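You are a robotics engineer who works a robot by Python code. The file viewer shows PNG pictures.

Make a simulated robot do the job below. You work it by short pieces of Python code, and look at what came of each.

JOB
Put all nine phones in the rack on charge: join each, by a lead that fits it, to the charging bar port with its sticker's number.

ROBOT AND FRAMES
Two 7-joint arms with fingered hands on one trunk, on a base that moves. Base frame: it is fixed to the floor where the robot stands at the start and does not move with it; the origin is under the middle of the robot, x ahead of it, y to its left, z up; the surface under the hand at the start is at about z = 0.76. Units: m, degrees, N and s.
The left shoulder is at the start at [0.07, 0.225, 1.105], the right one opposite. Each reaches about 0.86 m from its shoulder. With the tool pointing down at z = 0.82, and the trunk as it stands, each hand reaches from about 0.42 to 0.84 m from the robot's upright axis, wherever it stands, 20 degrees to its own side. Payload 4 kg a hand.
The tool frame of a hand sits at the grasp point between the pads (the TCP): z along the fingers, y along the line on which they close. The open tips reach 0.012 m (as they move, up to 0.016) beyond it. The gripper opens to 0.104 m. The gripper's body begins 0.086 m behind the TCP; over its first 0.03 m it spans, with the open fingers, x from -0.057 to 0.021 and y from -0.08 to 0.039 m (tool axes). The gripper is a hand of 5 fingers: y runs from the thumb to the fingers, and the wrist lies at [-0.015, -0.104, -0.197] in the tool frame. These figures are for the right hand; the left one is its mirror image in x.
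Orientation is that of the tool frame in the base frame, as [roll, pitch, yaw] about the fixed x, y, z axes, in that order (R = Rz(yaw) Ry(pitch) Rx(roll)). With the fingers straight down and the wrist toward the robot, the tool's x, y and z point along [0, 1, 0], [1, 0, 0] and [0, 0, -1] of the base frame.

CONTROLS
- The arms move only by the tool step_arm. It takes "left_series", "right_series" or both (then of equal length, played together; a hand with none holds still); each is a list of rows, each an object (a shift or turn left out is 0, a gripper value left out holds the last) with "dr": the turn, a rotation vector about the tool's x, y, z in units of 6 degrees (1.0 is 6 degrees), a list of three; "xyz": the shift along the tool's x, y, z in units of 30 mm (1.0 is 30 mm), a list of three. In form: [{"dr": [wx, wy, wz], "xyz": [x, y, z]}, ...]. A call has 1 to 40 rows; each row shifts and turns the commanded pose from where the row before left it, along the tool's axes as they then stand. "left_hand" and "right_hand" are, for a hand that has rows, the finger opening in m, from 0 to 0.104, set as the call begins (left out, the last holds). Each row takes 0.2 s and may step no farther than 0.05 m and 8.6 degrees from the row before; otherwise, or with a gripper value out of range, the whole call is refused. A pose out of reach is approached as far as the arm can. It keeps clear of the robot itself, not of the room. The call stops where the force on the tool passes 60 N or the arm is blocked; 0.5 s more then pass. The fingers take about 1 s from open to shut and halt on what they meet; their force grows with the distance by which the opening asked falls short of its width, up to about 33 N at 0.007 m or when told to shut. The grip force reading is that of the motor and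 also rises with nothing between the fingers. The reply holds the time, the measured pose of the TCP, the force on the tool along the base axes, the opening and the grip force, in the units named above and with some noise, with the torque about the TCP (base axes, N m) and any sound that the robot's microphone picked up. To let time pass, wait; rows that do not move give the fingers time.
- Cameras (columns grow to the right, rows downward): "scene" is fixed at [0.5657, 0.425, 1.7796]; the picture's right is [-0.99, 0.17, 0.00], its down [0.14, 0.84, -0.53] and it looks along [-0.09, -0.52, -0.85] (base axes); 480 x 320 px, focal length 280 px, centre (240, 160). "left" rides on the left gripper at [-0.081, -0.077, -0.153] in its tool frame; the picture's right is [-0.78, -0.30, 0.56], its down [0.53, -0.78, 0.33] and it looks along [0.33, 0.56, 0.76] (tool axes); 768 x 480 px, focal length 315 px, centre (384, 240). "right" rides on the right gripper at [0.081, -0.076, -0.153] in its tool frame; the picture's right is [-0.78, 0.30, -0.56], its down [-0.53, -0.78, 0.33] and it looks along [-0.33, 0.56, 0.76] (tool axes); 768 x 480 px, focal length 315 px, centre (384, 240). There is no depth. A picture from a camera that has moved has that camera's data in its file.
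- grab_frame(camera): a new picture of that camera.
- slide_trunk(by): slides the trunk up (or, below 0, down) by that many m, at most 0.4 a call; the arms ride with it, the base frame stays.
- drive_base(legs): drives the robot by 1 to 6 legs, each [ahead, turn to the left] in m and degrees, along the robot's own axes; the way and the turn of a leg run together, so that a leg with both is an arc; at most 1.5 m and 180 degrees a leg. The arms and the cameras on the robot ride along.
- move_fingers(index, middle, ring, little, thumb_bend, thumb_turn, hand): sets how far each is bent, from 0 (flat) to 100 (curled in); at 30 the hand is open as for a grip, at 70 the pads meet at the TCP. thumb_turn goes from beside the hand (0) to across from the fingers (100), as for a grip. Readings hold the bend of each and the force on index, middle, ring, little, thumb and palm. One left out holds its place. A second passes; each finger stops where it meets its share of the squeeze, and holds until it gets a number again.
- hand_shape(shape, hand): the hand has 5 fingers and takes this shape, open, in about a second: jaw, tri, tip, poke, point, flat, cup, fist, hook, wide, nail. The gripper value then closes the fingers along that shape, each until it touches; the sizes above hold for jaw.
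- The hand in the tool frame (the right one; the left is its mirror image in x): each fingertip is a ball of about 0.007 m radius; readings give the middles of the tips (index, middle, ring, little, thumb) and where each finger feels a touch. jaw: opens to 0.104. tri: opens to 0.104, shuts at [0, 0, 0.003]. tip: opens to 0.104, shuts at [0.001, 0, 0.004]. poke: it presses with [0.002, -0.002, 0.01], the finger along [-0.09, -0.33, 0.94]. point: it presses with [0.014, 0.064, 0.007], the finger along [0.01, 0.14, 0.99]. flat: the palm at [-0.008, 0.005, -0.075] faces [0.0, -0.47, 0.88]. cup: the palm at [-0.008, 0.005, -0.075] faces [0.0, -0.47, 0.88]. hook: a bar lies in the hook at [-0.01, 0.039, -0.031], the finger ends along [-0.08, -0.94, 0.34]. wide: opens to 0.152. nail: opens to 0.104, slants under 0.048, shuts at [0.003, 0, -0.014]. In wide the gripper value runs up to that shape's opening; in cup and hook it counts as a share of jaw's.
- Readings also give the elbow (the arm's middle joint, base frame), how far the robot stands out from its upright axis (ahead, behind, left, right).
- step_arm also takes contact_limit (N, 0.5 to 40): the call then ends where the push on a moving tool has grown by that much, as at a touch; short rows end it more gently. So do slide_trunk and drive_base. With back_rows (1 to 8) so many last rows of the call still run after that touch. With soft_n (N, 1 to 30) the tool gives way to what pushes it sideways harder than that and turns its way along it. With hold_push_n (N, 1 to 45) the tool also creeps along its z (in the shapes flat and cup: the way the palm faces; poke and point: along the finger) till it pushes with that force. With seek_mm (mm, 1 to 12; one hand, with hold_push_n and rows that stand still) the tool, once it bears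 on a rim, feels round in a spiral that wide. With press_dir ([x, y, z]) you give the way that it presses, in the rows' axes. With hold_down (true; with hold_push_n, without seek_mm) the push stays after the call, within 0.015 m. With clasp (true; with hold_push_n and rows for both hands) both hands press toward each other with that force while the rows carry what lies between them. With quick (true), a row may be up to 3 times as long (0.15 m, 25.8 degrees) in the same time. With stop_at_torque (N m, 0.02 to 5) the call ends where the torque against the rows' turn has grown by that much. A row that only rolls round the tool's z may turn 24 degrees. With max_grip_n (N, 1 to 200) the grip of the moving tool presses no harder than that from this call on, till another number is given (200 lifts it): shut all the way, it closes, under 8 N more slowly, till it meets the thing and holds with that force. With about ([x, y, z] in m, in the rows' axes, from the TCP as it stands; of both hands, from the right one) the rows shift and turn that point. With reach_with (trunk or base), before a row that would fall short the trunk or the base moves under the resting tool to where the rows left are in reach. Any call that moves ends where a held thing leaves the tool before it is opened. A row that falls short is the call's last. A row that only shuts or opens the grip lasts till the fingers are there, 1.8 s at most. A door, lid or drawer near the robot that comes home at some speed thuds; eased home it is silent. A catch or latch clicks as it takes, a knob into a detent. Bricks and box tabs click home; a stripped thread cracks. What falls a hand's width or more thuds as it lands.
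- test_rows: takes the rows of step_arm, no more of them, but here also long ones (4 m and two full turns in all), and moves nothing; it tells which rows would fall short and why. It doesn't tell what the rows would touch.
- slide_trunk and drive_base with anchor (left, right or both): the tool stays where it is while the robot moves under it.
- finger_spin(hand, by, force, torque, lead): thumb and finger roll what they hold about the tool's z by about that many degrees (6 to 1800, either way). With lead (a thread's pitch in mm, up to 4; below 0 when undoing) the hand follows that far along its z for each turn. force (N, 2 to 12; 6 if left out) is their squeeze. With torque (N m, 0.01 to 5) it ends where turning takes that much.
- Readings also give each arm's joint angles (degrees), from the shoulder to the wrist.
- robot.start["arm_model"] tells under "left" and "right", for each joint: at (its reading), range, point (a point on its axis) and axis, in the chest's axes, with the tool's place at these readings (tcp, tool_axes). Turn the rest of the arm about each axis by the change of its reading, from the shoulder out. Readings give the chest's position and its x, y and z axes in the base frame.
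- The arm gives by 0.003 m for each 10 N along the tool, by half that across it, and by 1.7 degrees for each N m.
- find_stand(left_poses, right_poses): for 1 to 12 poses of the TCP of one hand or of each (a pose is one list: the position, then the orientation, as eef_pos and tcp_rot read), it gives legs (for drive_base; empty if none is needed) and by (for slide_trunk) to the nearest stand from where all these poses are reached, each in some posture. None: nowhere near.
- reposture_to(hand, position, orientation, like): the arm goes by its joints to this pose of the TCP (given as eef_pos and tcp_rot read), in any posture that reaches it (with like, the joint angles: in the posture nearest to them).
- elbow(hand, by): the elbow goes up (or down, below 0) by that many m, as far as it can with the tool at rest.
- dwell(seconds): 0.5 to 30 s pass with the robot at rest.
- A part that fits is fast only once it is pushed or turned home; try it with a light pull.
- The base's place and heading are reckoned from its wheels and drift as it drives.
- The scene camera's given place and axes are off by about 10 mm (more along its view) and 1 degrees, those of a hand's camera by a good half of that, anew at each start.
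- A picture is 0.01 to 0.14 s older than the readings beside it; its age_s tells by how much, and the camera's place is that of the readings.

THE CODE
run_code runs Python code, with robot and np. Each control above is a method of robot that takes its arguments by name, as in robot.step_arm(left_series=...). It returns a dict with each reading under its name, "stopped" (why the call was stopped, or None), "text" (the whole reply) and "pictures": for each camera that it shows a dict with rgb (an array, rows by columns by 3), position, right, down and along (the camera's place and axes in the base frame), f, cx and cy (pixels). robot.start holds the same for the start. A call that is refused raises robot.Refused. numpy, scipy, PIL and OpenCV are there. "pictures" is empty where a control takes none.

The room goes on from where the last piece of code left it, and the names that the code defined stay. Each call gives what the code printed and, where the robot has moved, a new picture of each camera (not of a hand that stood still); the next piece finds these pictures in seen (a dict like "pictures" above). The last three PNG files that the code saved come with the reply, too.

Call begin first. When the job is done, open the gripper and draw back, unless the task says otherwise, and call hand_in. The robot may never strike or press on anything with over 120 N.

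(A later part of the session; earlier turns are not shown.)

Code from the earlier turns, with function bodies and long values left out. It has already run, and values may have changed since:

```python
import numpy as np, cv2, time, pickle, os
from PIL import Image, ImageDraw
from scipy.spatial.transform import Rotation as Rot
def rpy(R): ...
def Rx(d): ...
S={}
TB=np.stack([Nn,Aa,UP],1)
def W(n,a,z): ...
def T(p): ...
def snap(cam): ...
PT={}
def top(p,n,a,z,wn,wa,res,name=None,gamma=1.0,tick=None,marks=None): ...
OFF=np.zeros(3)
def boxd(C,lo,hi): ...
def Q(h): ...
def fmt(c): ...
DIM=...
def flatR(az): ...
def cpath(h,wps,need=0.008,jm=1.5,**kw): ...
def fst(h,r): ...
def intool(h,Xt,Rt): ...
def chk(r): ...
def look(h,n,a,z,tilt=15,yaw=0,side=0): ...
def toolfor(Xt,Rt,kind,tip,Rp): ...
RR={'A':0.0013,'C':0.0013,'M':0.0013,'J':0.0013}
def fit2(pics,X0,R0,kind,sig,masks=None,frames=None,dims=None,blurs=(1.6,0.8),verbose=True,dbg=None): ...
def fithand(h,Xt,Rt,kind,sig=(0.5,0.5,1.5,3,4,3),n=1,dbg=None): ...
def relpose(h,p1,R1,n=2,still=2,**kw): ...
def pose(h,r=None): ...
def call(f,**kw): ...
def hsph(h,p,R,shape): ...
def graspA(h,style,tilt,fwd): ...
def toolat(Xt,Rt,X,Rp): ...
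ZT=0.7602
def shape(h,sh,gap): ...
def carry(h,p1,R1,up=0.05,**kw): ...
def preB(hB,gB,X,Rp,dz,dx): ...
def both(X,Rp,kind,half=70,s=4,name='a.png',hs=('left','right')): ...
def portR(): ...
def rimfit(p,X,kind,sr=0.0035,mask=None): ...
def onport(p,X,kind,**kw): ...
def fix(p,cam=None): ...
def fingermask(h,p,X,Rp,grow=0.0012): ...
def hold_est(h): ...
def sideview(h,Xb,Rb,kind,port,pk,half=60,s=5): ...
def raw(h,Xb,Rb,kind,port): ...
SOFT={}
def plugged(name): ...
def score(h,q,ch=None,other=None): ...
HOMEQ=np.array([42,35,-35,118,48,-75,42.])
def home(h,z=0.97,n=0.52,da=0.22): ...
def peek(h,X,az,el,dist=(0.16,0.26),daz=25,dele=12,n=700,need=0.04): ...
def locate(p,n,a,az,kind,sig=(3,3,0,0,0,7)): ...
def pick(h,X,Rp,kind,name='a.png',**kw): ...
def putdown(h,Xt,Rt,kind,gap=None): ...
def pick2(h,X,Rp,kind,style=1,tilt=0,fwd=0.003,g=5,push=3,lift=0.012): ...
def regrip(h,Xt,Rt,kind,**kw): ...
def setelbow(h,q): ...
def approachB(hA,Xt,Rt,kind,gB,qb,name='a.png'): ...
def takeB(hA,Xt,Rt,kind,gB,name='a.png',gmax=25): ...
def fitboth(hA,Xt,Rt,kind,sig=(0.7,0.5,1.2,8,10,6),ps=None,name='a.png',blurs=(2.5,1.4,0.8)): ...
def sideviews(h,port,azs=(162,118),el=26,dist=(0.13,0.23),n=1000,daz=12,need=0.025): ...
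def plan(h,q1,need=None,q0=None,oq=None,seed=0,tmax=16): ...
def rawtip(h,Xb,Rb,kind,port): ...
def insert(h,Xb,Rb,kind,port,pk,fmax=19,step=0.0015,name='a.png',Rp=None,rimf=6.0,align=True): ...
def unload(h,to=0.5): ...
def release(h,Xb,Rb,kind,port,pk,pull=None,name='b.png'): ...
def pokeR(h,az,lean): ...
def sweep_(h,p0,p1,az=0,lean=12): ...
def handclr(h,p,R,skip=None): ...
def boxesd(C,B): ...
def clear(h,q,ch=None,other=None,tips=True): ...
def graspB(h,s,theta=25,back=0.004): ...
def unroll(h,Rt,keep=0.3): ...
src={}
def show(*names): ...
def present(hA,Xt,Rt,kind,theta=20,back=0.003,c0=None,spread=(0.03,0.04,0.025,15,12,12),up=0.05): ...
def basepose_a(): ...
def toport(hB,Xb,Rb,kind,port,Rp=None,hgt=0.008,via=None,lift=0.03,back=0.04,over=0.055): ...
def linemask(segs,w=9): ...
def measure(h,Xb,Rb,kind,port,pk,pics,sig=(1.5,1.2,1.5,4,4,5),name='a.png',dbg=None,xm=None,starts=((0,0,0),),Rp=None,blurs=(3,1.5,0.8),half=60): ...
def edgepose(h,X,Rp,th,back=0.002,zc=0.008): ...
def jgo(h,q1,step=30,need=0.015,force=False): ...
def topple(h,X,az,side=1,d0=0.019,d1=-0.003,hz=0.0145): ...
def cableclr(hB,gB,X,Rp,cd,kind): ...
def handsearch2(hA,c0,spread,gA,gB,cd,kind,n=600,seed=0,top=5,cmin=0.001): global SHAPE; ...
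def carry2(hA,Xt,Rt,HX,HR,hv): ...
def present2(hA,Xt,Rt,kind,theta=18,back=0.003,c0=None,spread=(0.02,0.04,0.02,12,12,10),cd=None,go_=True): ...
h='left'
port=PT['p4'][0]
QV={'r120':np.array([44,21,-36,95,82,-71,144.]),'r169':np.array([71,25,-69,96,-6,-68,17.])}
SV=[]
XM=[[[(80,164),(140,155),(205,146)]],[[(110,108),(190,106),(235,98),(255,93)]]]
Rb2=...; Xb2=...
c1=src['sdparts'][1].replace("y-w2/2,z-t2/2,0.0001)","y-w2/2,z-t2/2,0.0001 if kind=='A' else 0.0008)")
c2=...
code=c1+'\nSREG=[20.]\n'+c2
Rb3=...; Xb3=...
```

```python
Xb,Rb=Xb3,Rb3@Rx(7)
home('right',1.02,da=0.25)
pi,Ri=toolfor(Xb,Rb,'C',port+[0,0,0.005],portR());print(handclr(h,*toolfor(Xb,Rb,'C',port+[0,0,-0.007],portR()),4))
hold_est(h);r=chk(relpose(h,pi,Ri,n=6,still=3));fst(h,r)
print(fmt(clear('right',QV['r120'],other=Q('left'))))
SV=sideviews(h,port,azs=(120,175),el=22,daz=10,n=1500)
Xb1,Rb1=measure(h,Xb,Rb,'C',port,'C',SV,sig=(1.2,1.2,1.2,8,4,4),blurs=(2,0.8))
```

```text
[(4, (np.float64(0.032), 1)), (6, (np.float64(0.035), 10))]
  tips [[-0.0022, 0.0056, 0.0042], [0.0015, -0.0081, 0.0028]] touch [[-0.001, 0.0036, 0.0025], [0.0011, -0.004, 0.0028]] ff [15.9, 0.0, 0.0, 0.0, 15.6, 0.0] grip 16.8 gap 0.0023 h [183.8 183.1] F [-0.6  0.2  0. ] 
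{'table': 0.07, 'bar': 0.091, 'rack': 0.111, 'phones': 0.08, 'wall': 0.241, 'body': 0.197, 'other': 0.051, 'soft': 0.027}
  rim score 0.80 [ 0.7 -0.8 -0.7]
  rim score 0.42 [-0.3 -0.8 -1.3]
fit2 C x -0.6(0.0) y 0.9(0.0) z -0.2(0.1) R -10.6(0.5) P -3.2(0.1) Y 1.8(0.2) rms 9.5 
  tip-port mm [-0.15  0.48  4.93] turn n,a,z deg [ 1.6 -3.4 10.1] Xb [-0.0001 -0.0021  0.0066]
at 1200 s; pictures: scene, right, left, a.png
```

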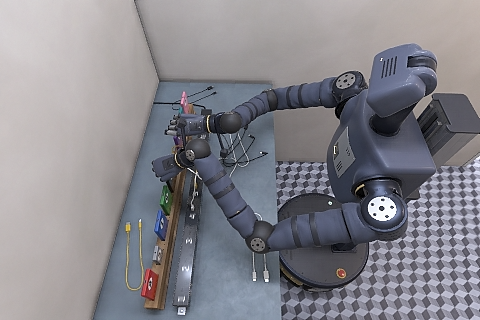

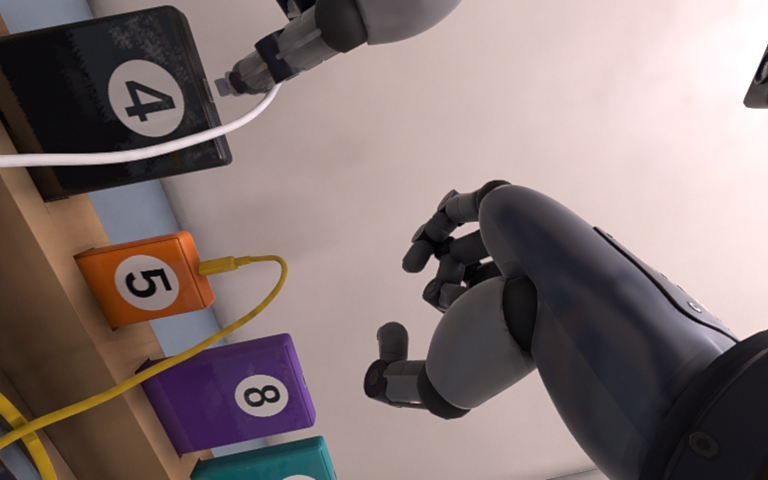

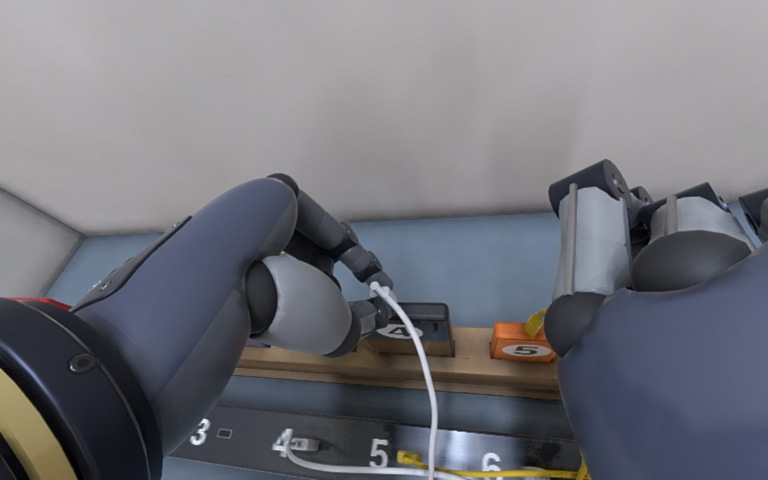

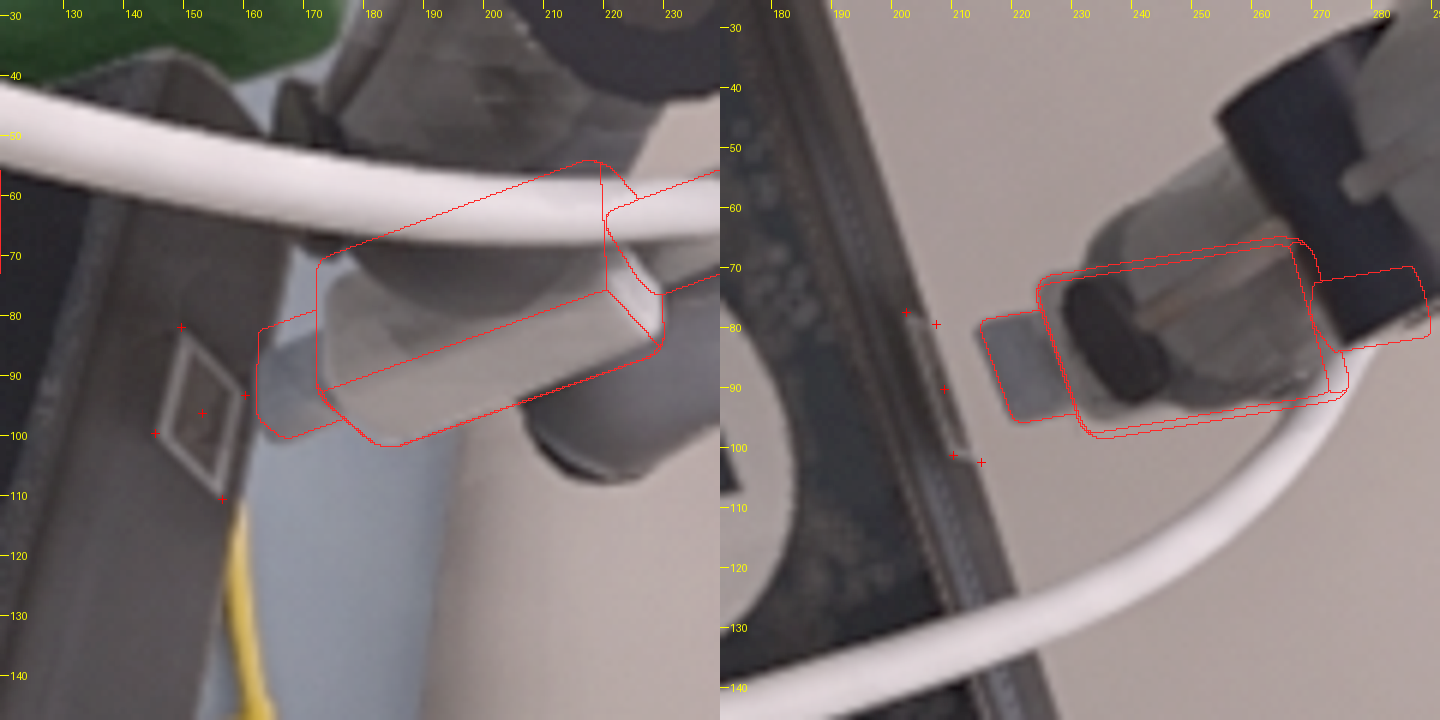

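```python
XM=[[[(118,48),(160,58),(200,63),(240,62)]],[[(283,84),(270,103),(250,120),(220,131)]]]
Xb1,Rb1=measure(h,Xb,Rb,'C',port,'C',SV,sig=(1.2,1.2,1.2,8,4,4),blurs=(1.2,0.8),xm=XM,starts=((-0.5,0.3,0,0),(-0.5,0,0,6)),half=40,dbg='b.png')
```

```text
rim score 0.80 [ 0.7 -0.8 -0.7]
  rim score 0.42 [-0.3 -0.8 -1.3]
fit2 C x 0.6(0.1) y 1.7(0.1) z 0.8(0.1) R -5.9(0.5) P -2.6(0.2) Y -1.6(0.2) rms 7.5 
fit2 C x 0.6(0.1) y 2.0(0.1) z 0.6(0.1) R -11.9(0.5) P -2.7(0.2) Y -1.5(0.2) rms 7.5 
  tip-port mm [0.73 0.47 4.22] turn n,a,z deg [-1.8 -2.7  5.5] Xb [ 0.0007 -0.0008  0.007 ]
at 1200 s; pictures: b.png, a.png
```

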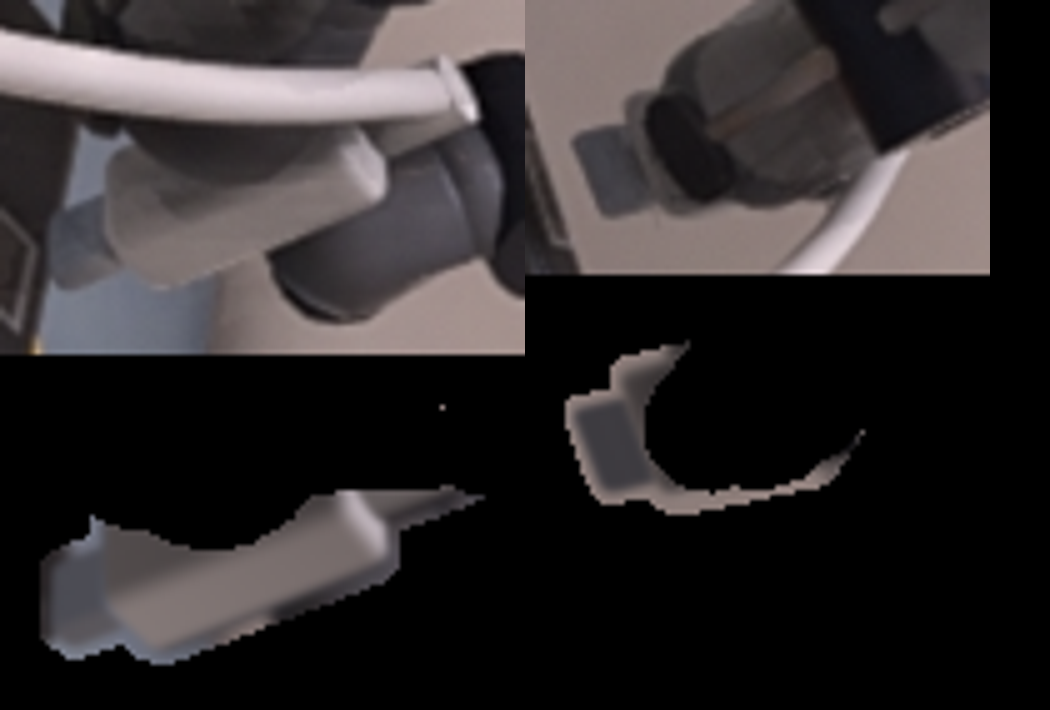

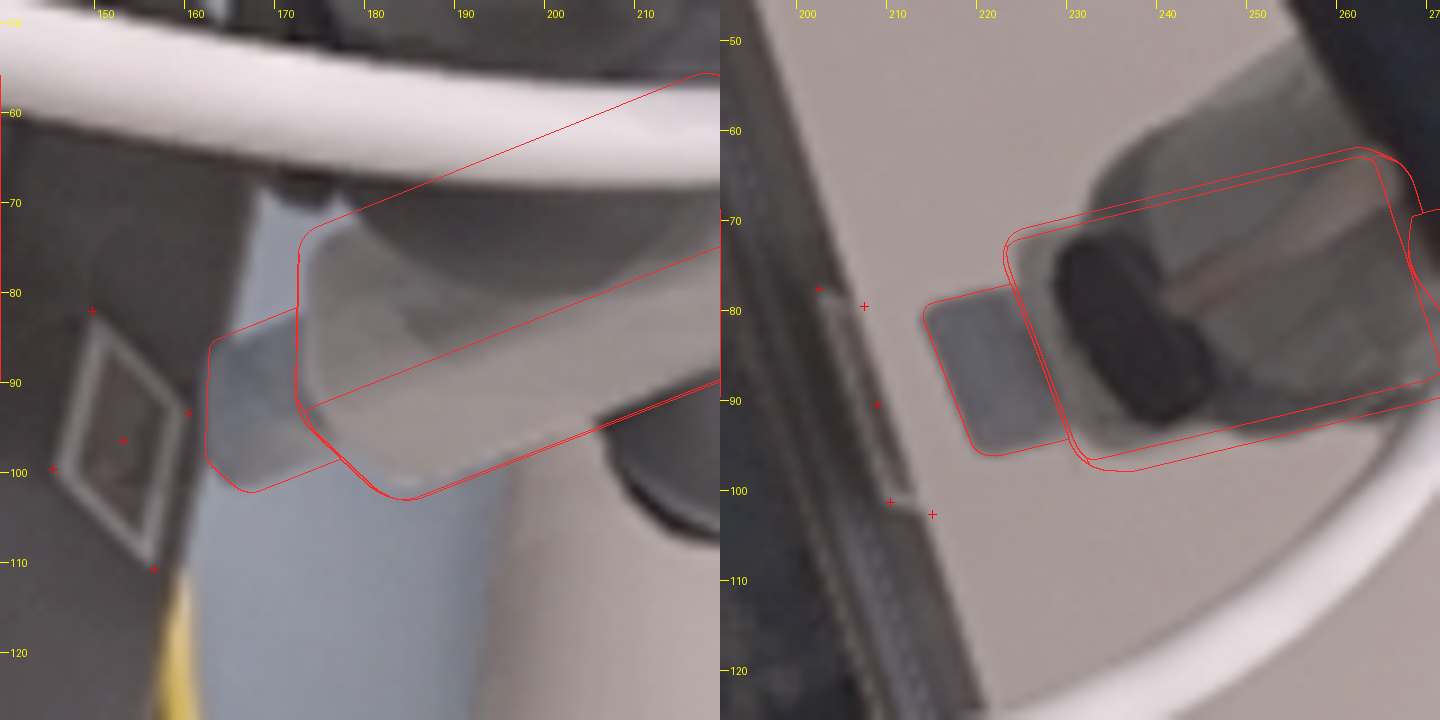

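```python
qs_=[onport(p,port,'C')[0] for p in SV];Xw,Rw=intool(h,Xb1,Rb1)
ms=[(fingermask(h,q,Xw,Rw,grow=0.0003)>0)|(linemask(XM[i],13)>0) for i,q in enumerate(qs_)]
X_,R_,d_=fit2(qs_,Xw,Rw@Rx(4),'C',(1,1,1,8,4,4),masks=ms,blurs=(0.8,0.8),dims=[0,1,2,3,6])
print((T(X_+R_[:,0]*(d_[0]/2+d_[3])-port)*1e3).round(2),np.degrees(T(Rot.from_matrix(R_@portR().T).as_rotvec())).round(1))
```

```text
fit2 C x -0.4(0.1) y -0.3(0.1) z -0.1(0.1) R -2.5(0.6) P -0.6(0.2) Y 1.7(0.3) rms 7.3 [23.1 12.1  6.2  6.   7.8  2.6  2.8]
[0.82 0.63 4.  ] [-0.1 -3.3  4.1]
at 1200 s; pictures: none, as the robot has not moved
```

```python
DIM['C']=[0.023,0.0121,0.0062,0.006,0.0078,0.0026];RR['C']=0.0025
tp,tR=pose(h);Xb,Rb=tR.T@(X_-tp),tR.T@R_@Rx(1)
ok=insert(h,Xb,Rb,'C',port,'C',fmax=14,step=0.0012,rimf=4.0);print(ok);fst(h,S)
```

```text
[ 0.2  1.  -0.4] [ 0.2 -0.2  0.5]
    [-0.9  1.  -0.2] [-0.1 -0.1  1.6]
    [-0.7  0.1 -0.2] [0.  0.3 2.1]
    [-0.6  0.8 -2.4] [0.3 0.3 3.4]
    [-0.7  1.  -2.9] [0.3 0.4 4.8]
    [-0.4  1.4 -1.6] [0.7 0.4 5.1]
  on the rim?
False
  tips [[-0.0022, 0.0056, 0.0042], [0.0024, -0.0085, 0.0018]] touch [[-0.0011, 0.0033, 0.0025], [0.001, -0.0039, 0.0034]] ff [17.4, 0.0, 0.0, 0.0, 17.1, 0.0] grip 17.2 gap 0.0024 h [177.3 178.1] F [0.7 0.4 5.1]
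at 1207 s; pictures: scene, left, a.png
```

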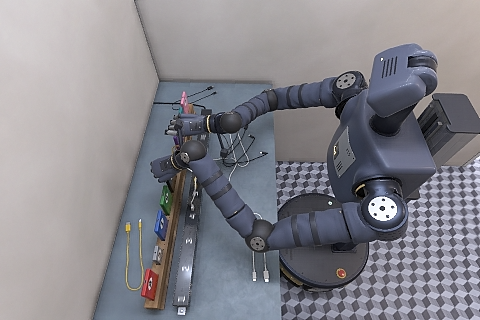

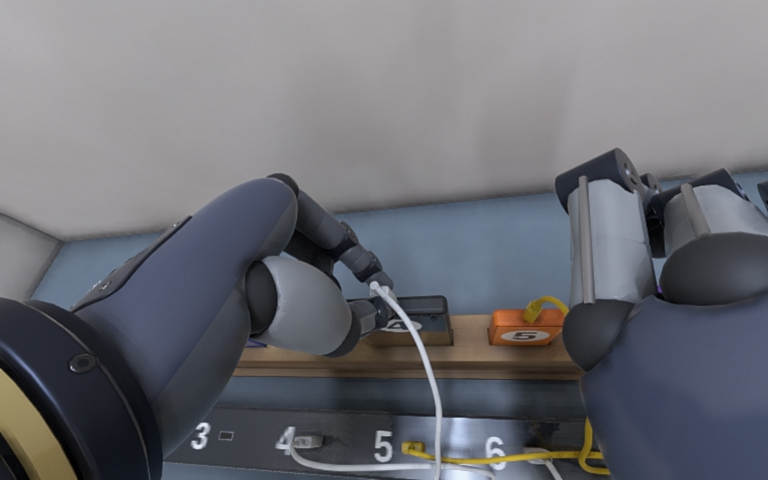

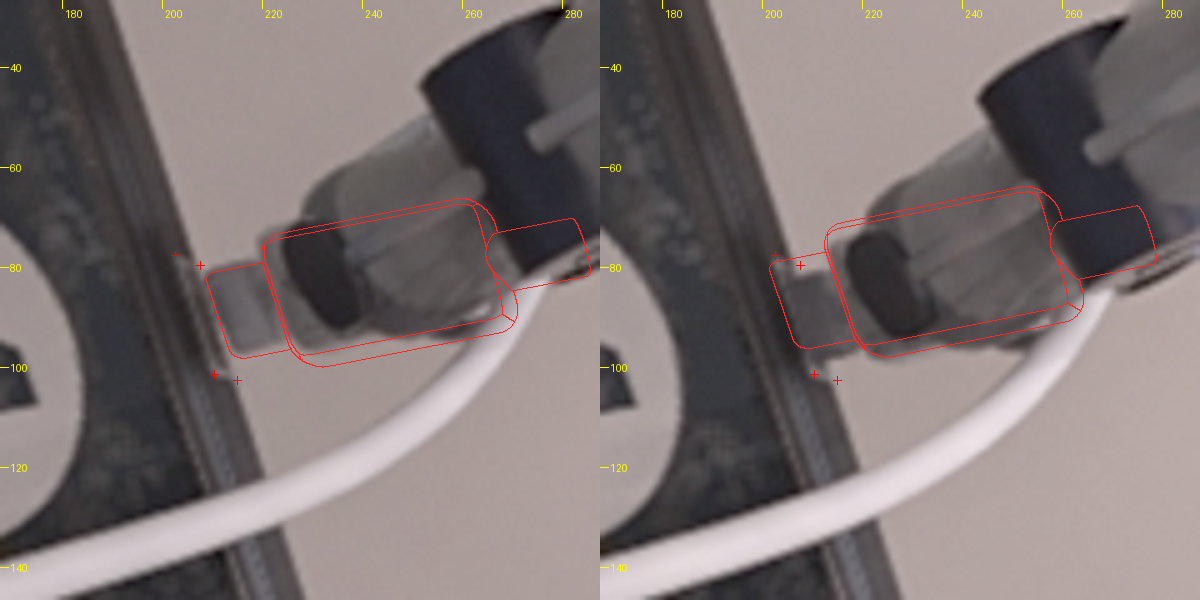

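```python
ok=insert(h,Xb,Rb,'C',port,'C',fmax=14,step=0.0012,rimf=99,align=False);print(ok);fst(h,S)
```

```text
[ 0.6  0.1 -4.6] [0.2 0.4 6. ]
    [ 0.3  0.1 -5. ] [0.  0.4 7.1]
    [ 0.2  0.3 -3.9] [0.6 0.4 7.6]
    [-1.3  1.3 -3.8] [0.8 0.3 8.6]
  > heard: snap
    [-0.2  1.  -7.1] [0.4 0.5 7.3]
    [-0.5  0.9 -7.2] [0.5 0.1 7.3]
True
  tips [[-0.0022, 0.0056, 0.0042], [0.0024, -0.0085, 0.0018]] touch [[-0.0015, 0.0035, 0.0035], [0.0005, -0.0049, 0.0032]] ff [18.2, 0.0, 0.0, 0.0, 17.8, 0.1] grip 17.1 gap 0.0022 h [170.9 171.6] F [0.5 0.1 7.3]
at 1213 s; pictures: scene, left, a.png
```

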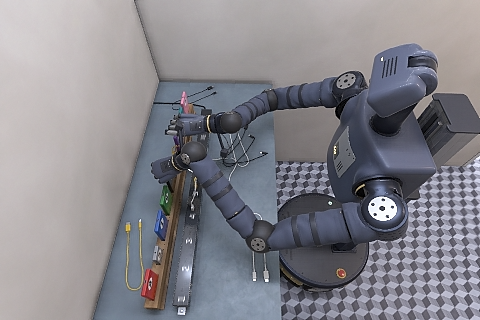

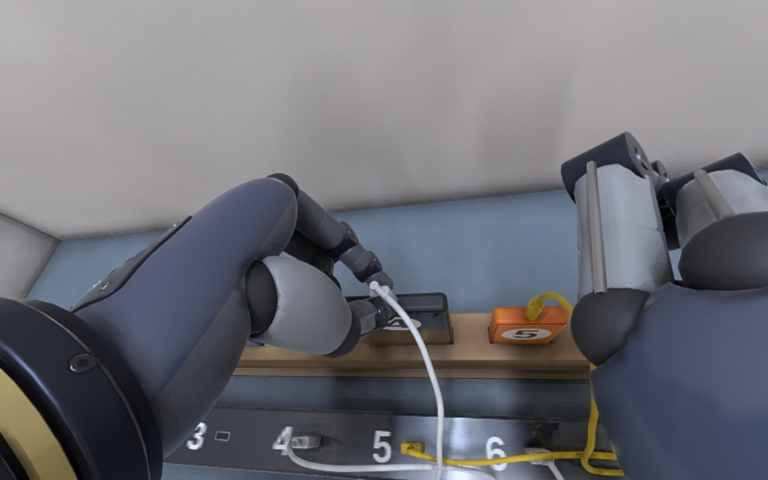

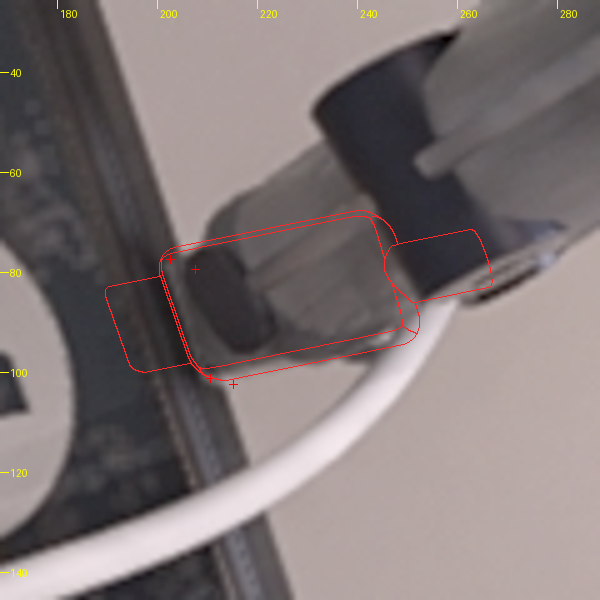

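```python
release(h,Xb,Rb,'C',port,'C');plugged('p4')
code=src['insert'][1].replace("done=False;fp=0","done=False;zc=T(tipof(h,Xb,Rb,kind)-port)[2]*1e3;Fs=[]").replace("print('   ',t.round(1),F.round(1))","zc-=step*1e3;dp=zc+F[2]/1.45;print('   ',t.round(1),F.round(1),'depth %.1f'%dp)").replace("if F[2]>rimf and t[2]>-1.0-0.13*F[2]","if F[2]>rimf and dp>-0.7 and t[2]>-1.0-0.13*F[2]")
open('lib59.py','w').write(code);exec(code)
home('right',1.02,da=0.27);home('left',1.0)
pA=look('left',0.50,0.20,0.99,tilt=8)
top(pA,0.54,0.0,ZT+0.003,0.26,0.40,0.00035,'a.png')
```

```text
force before opening -1.09
at 1237 s; pictures: scene, right, left, b.png, a.png
```

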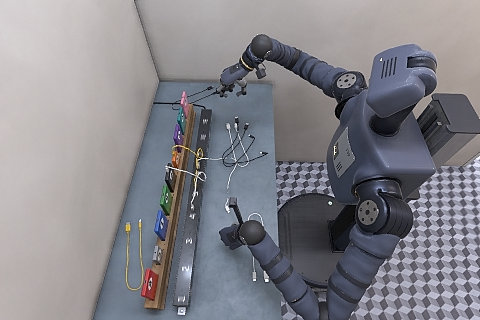

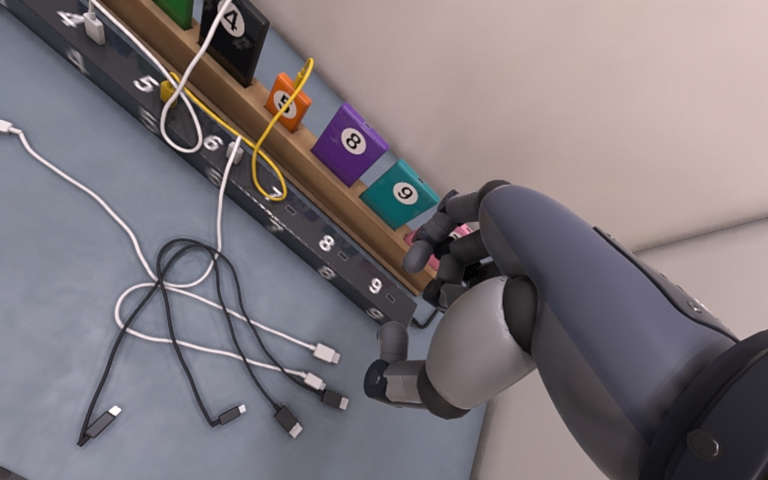

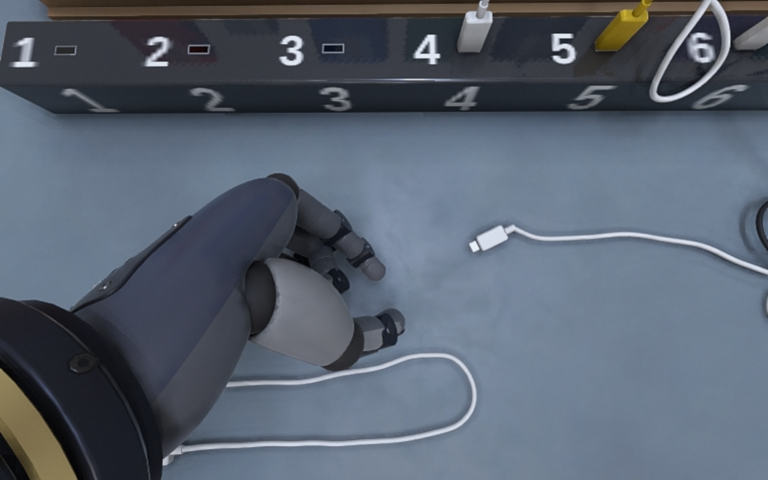

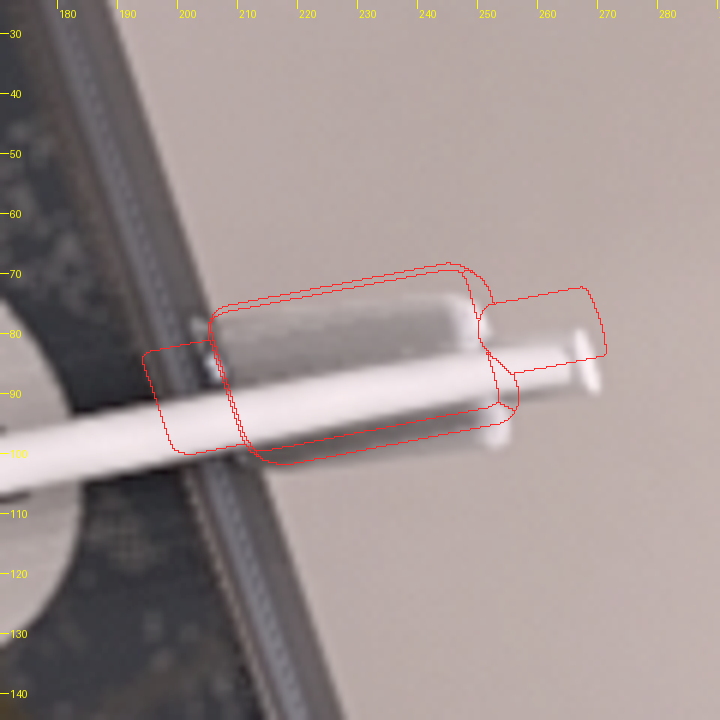

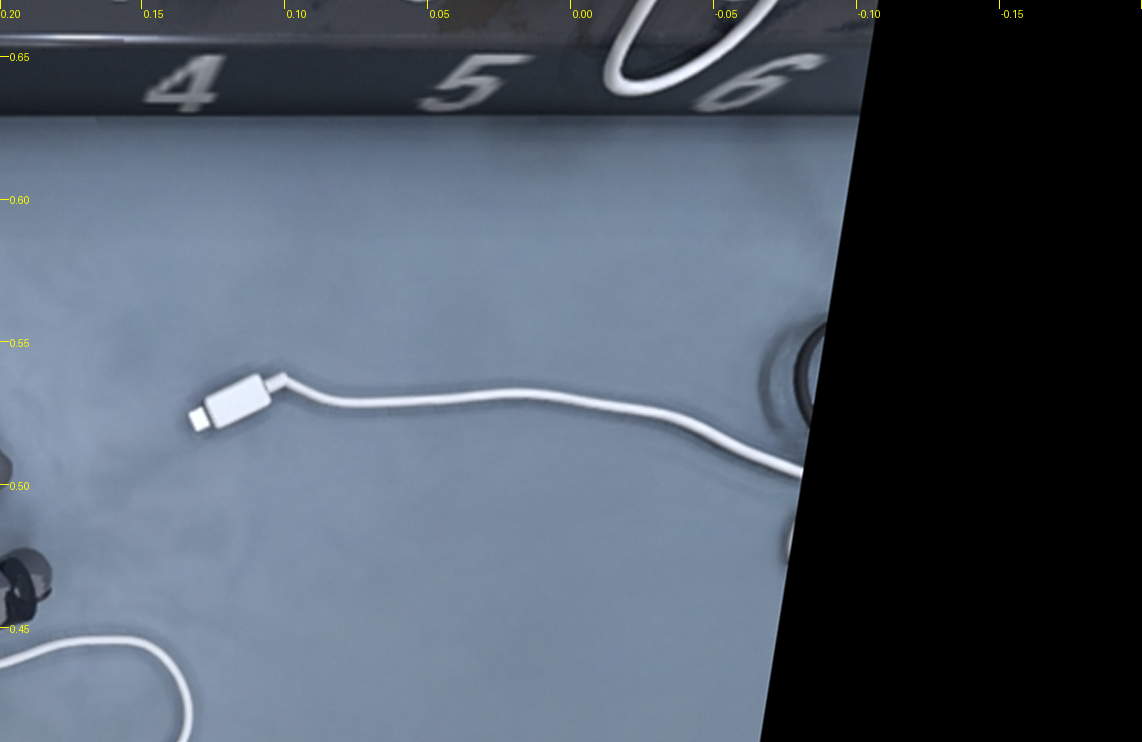

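```python
SOFT['w4']=((0.59,-0.03,0.76),(0.70,0.15,0.87))
X,R=locate(pA,0.529,0.117,115,'C')
Xt,Rt=pick('left',X,R,'C',qref=HOMEQ,fwd=0.002);print(rpy(graspA('left',1,0,0)[1].T@Rt).round(1))
if Xt[2]<-0.0085:
    p1,R1=toolat(Xt,graspA('left',1,0,0)[1],W(0.535,0.27,ZT+0.016),flatR(95))
    r=chk(cpath('left',[(p1,R1)],ds=0.01,da=3,still=2));fst('left',r)
    Xt,Rt,p=fithand('left',Xt,Rt,'C');print(Xt)
    Image.fromarray(snap('right')['rgb']).save('b.png')
```

```text
fit2 C x -0.1(0.1) y -0.7(0.0) Y 1.3(0.2) rms 8.7 
  at [0.5297 0.1172 0.7633] az 116.3
fit2 C x -0.5(0.1) y 0.7(0.1) Y -0.9(0.3) rms 6.5 
  tips [[-0.0021, 0.0174, -0.0138], [-0.0023, -0.0192, -0.0151]] touch [[-0.0055, 0.0137, -0.0059]] ff [1.5, 0.0, 0.1, 0.0, 0.1, 0.1] grip 0.1 gap 0.0207 h [ 9.  10.1] F [0.3 0.7 1.5] stopped in row 9 (left hand): the force on the tool changed by as much as was asked; the commanded pose now lies on the row's line, as far along as the tool got
  tips [[-0.0025, 0.0181, -0.0131], [-0.0023, -0.0192, -0.0151]] touch [[-0.0066, 0.0131, -0.007], [-0.0022, -0.0189, -0.0075]] ff [2.8, 0.0, 0.0, 0.0, 0.5, 0.1] grip 0.0 gap 0.0212 h [8.1 9.9] F [-0.  -0.1  2.1] 
  tips [[-0.0038, 0.0106, -0.0132], [-0.0024, -0.0136, -0.016]] touch [[-0.0042, 0.0089, -0.0102], [-0.0032, -0.0068, -0.014]] ff [5.0, 0.0, 0.1, 0.0, 2.8, 0.1] grip 4.7 gap 0.0096 h [5.1 7.7] F [0.6 0.7 3.2] 
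  tips [[-0.0022, 0.0106, -0.014], [-0.0033, -0.012, -0.0144]] touch [[-0.002, 0.004, -0.0123], [-0.0037, -0.008, -0.0131]] ff [3.8, 0.0, 0.0, 0.1, 3.7, 0.1] grip 4.8 gap 0.0076 h [17.3 17.6] F [-0.  -0.1  0.1] 
fit2 C x 0.5(0.1) y 0.6(0.1) z -1.6(0.2) R 3.3(0.7) P -2.9(0.5) Y 1.4(0.4) rms 8.4 
  in hand [-0.0044 -0.0018 -0.0097]
[ 3.6 -2.8  1.3]
  tips [[-0.0039, 0.0103, -0.014], [-0.0026, -0.0131, -0.0148]] touch [[-0.0018, 0.0038, -0.0106], [-0.0022, -0.0076, -0.0132]] ff [4.5, 0.0, 0.0, 0.1, 4.6, 0.0] grip 5.2 gap 0.0081 h [19.6 20.4] F [-0.2  0.4 -0.1] 
fit2 C x 0.1(0.1) y -0.0(0.2) z -0.4(0.2) R -1.2(1.0) P -1.6(0.4) Y -0.7(0.3) rms 10.3 
[-0.0043 -0.0018 -0.0093]
at 1260 s; pictures: scene, left, a.png, b.png
```

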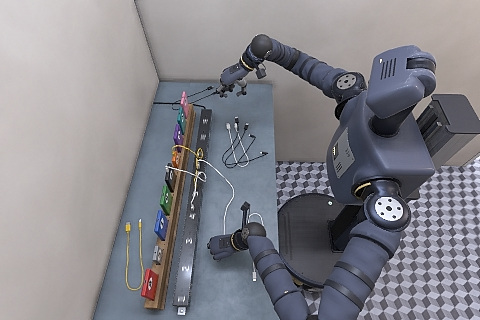

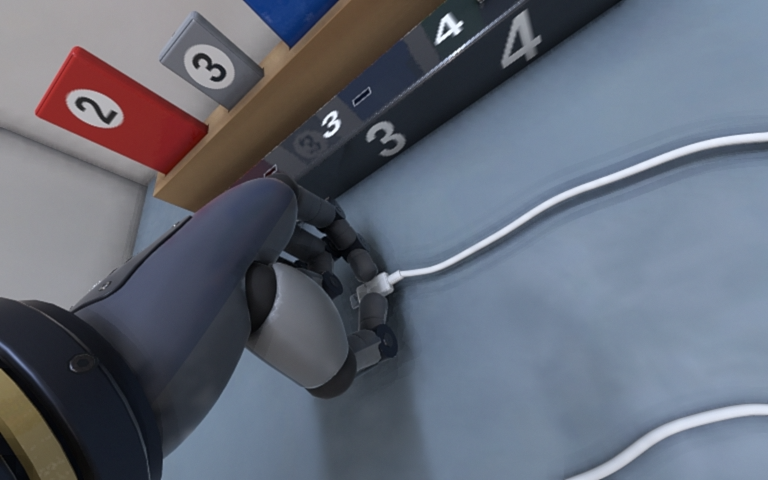

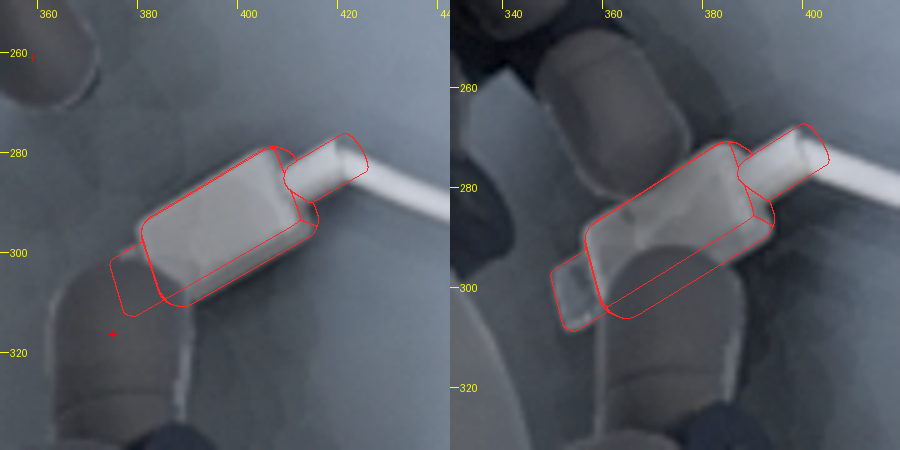

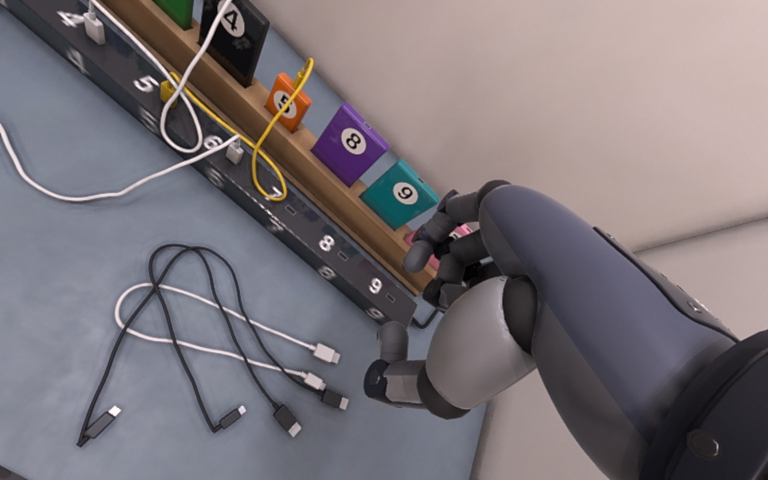

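```python
Xt,Rt,gB=present2('left',Xt,Rt,'C',theta=16,c0=[0.535,0.11,0.935,42,8,-66])
Xt,Rt=fitboth('left',Xt,Rt,'C',sig=(0.7,0.5,0.8,5,5,4),name='a.png',blurs=(1.4,0.8));print(Xt,rpy(graspA('left',1,0,0)[1].T@Rt).round(1))
```

```text
200
  1.10 cc 0.0081 [  0.526   0.089   0.936  38.83    6.956 -69.25 ] [ 15.  42. -38. 120.  24.   6.  26.] [  84.   46. -104.  117.   48.   11.  -31.] [ 0.68 -0.5   0.55]
  carry {'table': 0.035, 'bar': 0.054, 'rack': 0.122, 'phones': 0.155, 'wall': 0.067, 'body': 0.136, 'other': 0.303, 'jm': 11.911}
  > left hand out of reach, approached as far as the arm can: row 1
  tips [[-0.0039, 0.0103, -0.014], [-0.0026, -0.0131, -0.0148]] touch [[-0.0003, 0.0037, -0.0104], [-0.0016, -0.0085, -0.012]] ff [4.1, 0.1, 0.0, 0.0, 4.2, 0.0] grip 5.4 gap 0.0084 h [188.5 166.9] F [0.6 0.6 0.1] 
fit2 C x -0.3(0.2) y 0.4(0.2) z -1.2(0.3) R 4.6(0.9) P -0.2(0.5) Y 0.6(0.3) rms 9.3 
  in A [-0.0045 -0.0023 -0.0081] [ 7.  -4.6  1.1]
fit2 C x 0.5(0.1) y -0.4(0.1) z -0.6(0.1) R -1.7(0.7) P -2.0(0.4) Y -1.0(0.3) rms 9.3 
[-0.0039 -0.002  -0.0075] [ 5.4 -6.5 -0.2]
at 1283 s; pictures: scene, right, left, a.png
```

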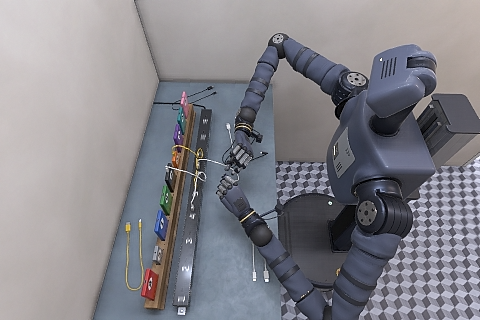

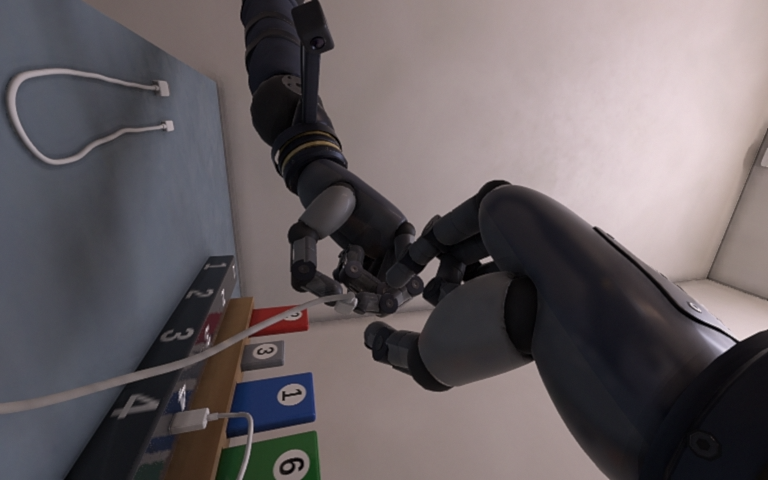

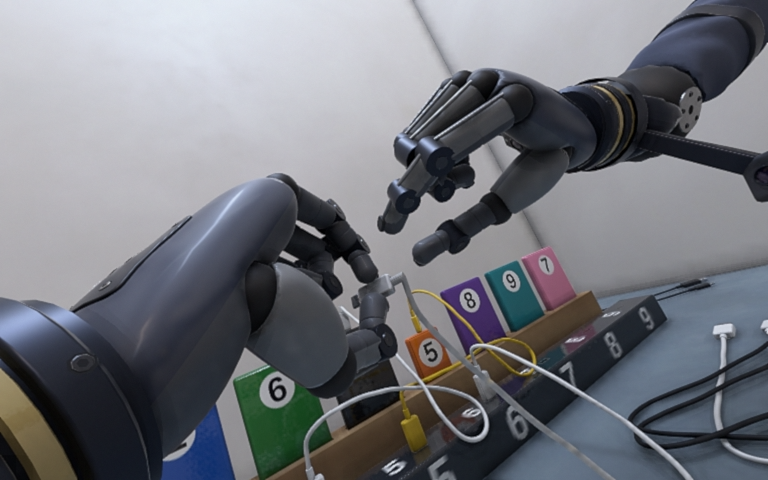

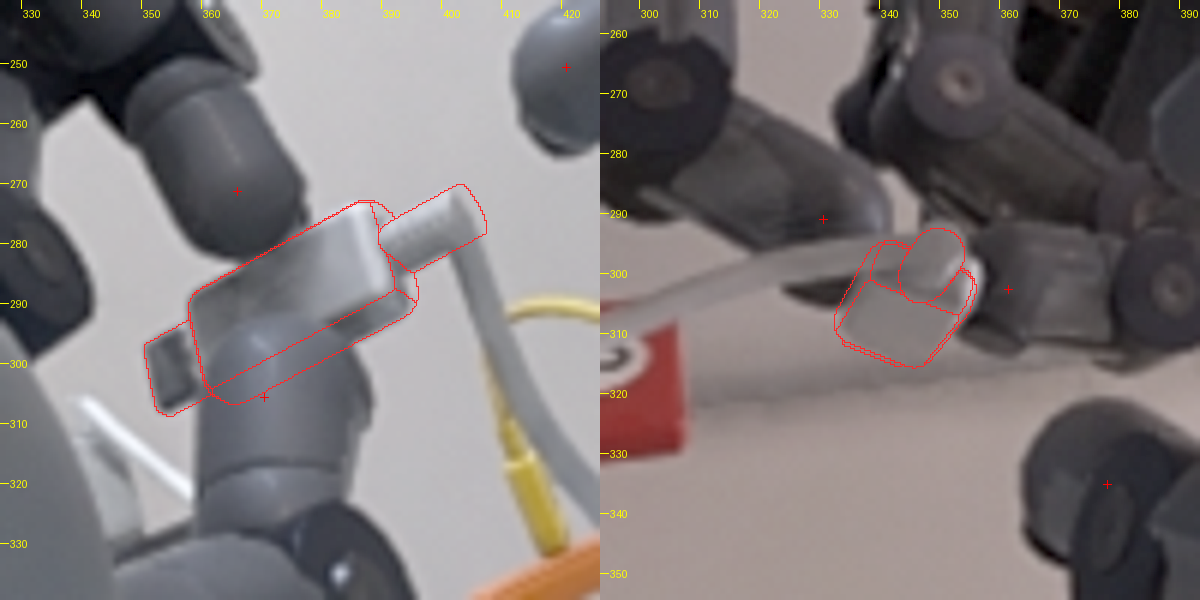

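```python
code='''
def skewfix(h,Xb,Rb,k=1.35):
    f=np.array(S[h+'_fingertips']);d=f[0]-f[4];s=np.degrees(np.arctan2(-d[0],d[1]));print('  skew %.1f'%s)
    X=Xb.copy();X[1]=(f[0,1]+f[4,1])/2+0.0003;X[2]+=0.0008
    return X,Rb@Rx(k*s)
'''
open('lib60.py','w').write(code);exec(code)
Xb,Rb=takeB('left',Xt,Rt,'C',gB,gmax=15,name='b.png');print(Xb)
h='right';home('left',1.02,da=0.27);port=PT['p6'][0]
call(robot.dwell,seconds=0.5);Xb,Rb=skewfix(h,Xb,Rb)
pe,Re=toolfor(Xb,Rb,'C',port+[0,0,-0.007],portR());C_,r_=hsph(h,pe,Re,'tip');print(handclr(h,pe,Re,6),(boxd(C_@TB-OFF,(0.70,0.036,0.9),(0.745,0.054,0.955))-r_).min())
toport(h,Xb,Rb,'C',port,hgt=0.006,lift=0.04,back=0.07,over=0.07)
SV=sideviews(h,port,azs=(120,175),el=22,daz=10,n=1500)
Xb1,Rb1=measure(h,Xb,Rb,'C',port,'C',SV,sig=(1.2,1.2,1.2,8,4,4),blurs=(2,0.8))
```

```text
tips [[0.001, 0.0082, 0.0031], [0.0012, -0.008, 0.0023]] touch [[0.0003, 0.0045, 0.0028], [0.002, -0.0037, 0.0022]] ff [8.3, 0.1, 0.0, 0.0, 7.4, 0.0] grip 10.1 gap 0.0094 h [178.5 171.3] F [-0.6 -0.7 -0. ] 
  tips [[0.001, 0.0082, 0.0031], [0.0012, -0.008, 0.0023]] touch [[0.0011, 0.0038, 0.002], [0.001, -0.0028, 0.0015]] ff [11.5, 0.0, 0.1, 0.0, 11.4, 0.0] grip 15.1 gap 0.0079 h [178.4 171.3] F [ 0.2 -0.1 -0. ] 
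[-0.0004 -0.0001  0.0067]
  skew -4.5
[(6, (np.float64(0.035), 1)), (4, (np.float64(0.042), 10))] 0.020255093980755166
  tips [[0.0026, 0.0065, 0.0023], [0.0002, -0.008, 0.0016]] touch [[0.0021, 0.0043, 0.0025], [0.0021, -0.0028, 0.0016]] ff [11.5, 0.0, 0.0, 0.0, 11.5, 0.0] grip 14.9 gap 0.0073 h [186.9 186.9] F [-0.3  0.3 -0.1] 
  rim score 0.61 [-0.  -1.1  1.5]
  rim score 0.56 [ 0.3 -2.2  1.3]
fit2 C x 0.2(0.0) y 1.3(0.0) z -0.2(0.1) R -10.3(0.6) P -0.5(0.2) Y -4.4(0.2) rms 9.7 
  tip-port mm [ 0.94 -0.46  5.48] turn n,a,z deg [-4.3 -0.9 10.2] Xb [ 0.0008 -0.0005  0.008 ]
at 1319 s; pictures: scene, right, left, b.png, a.png
```

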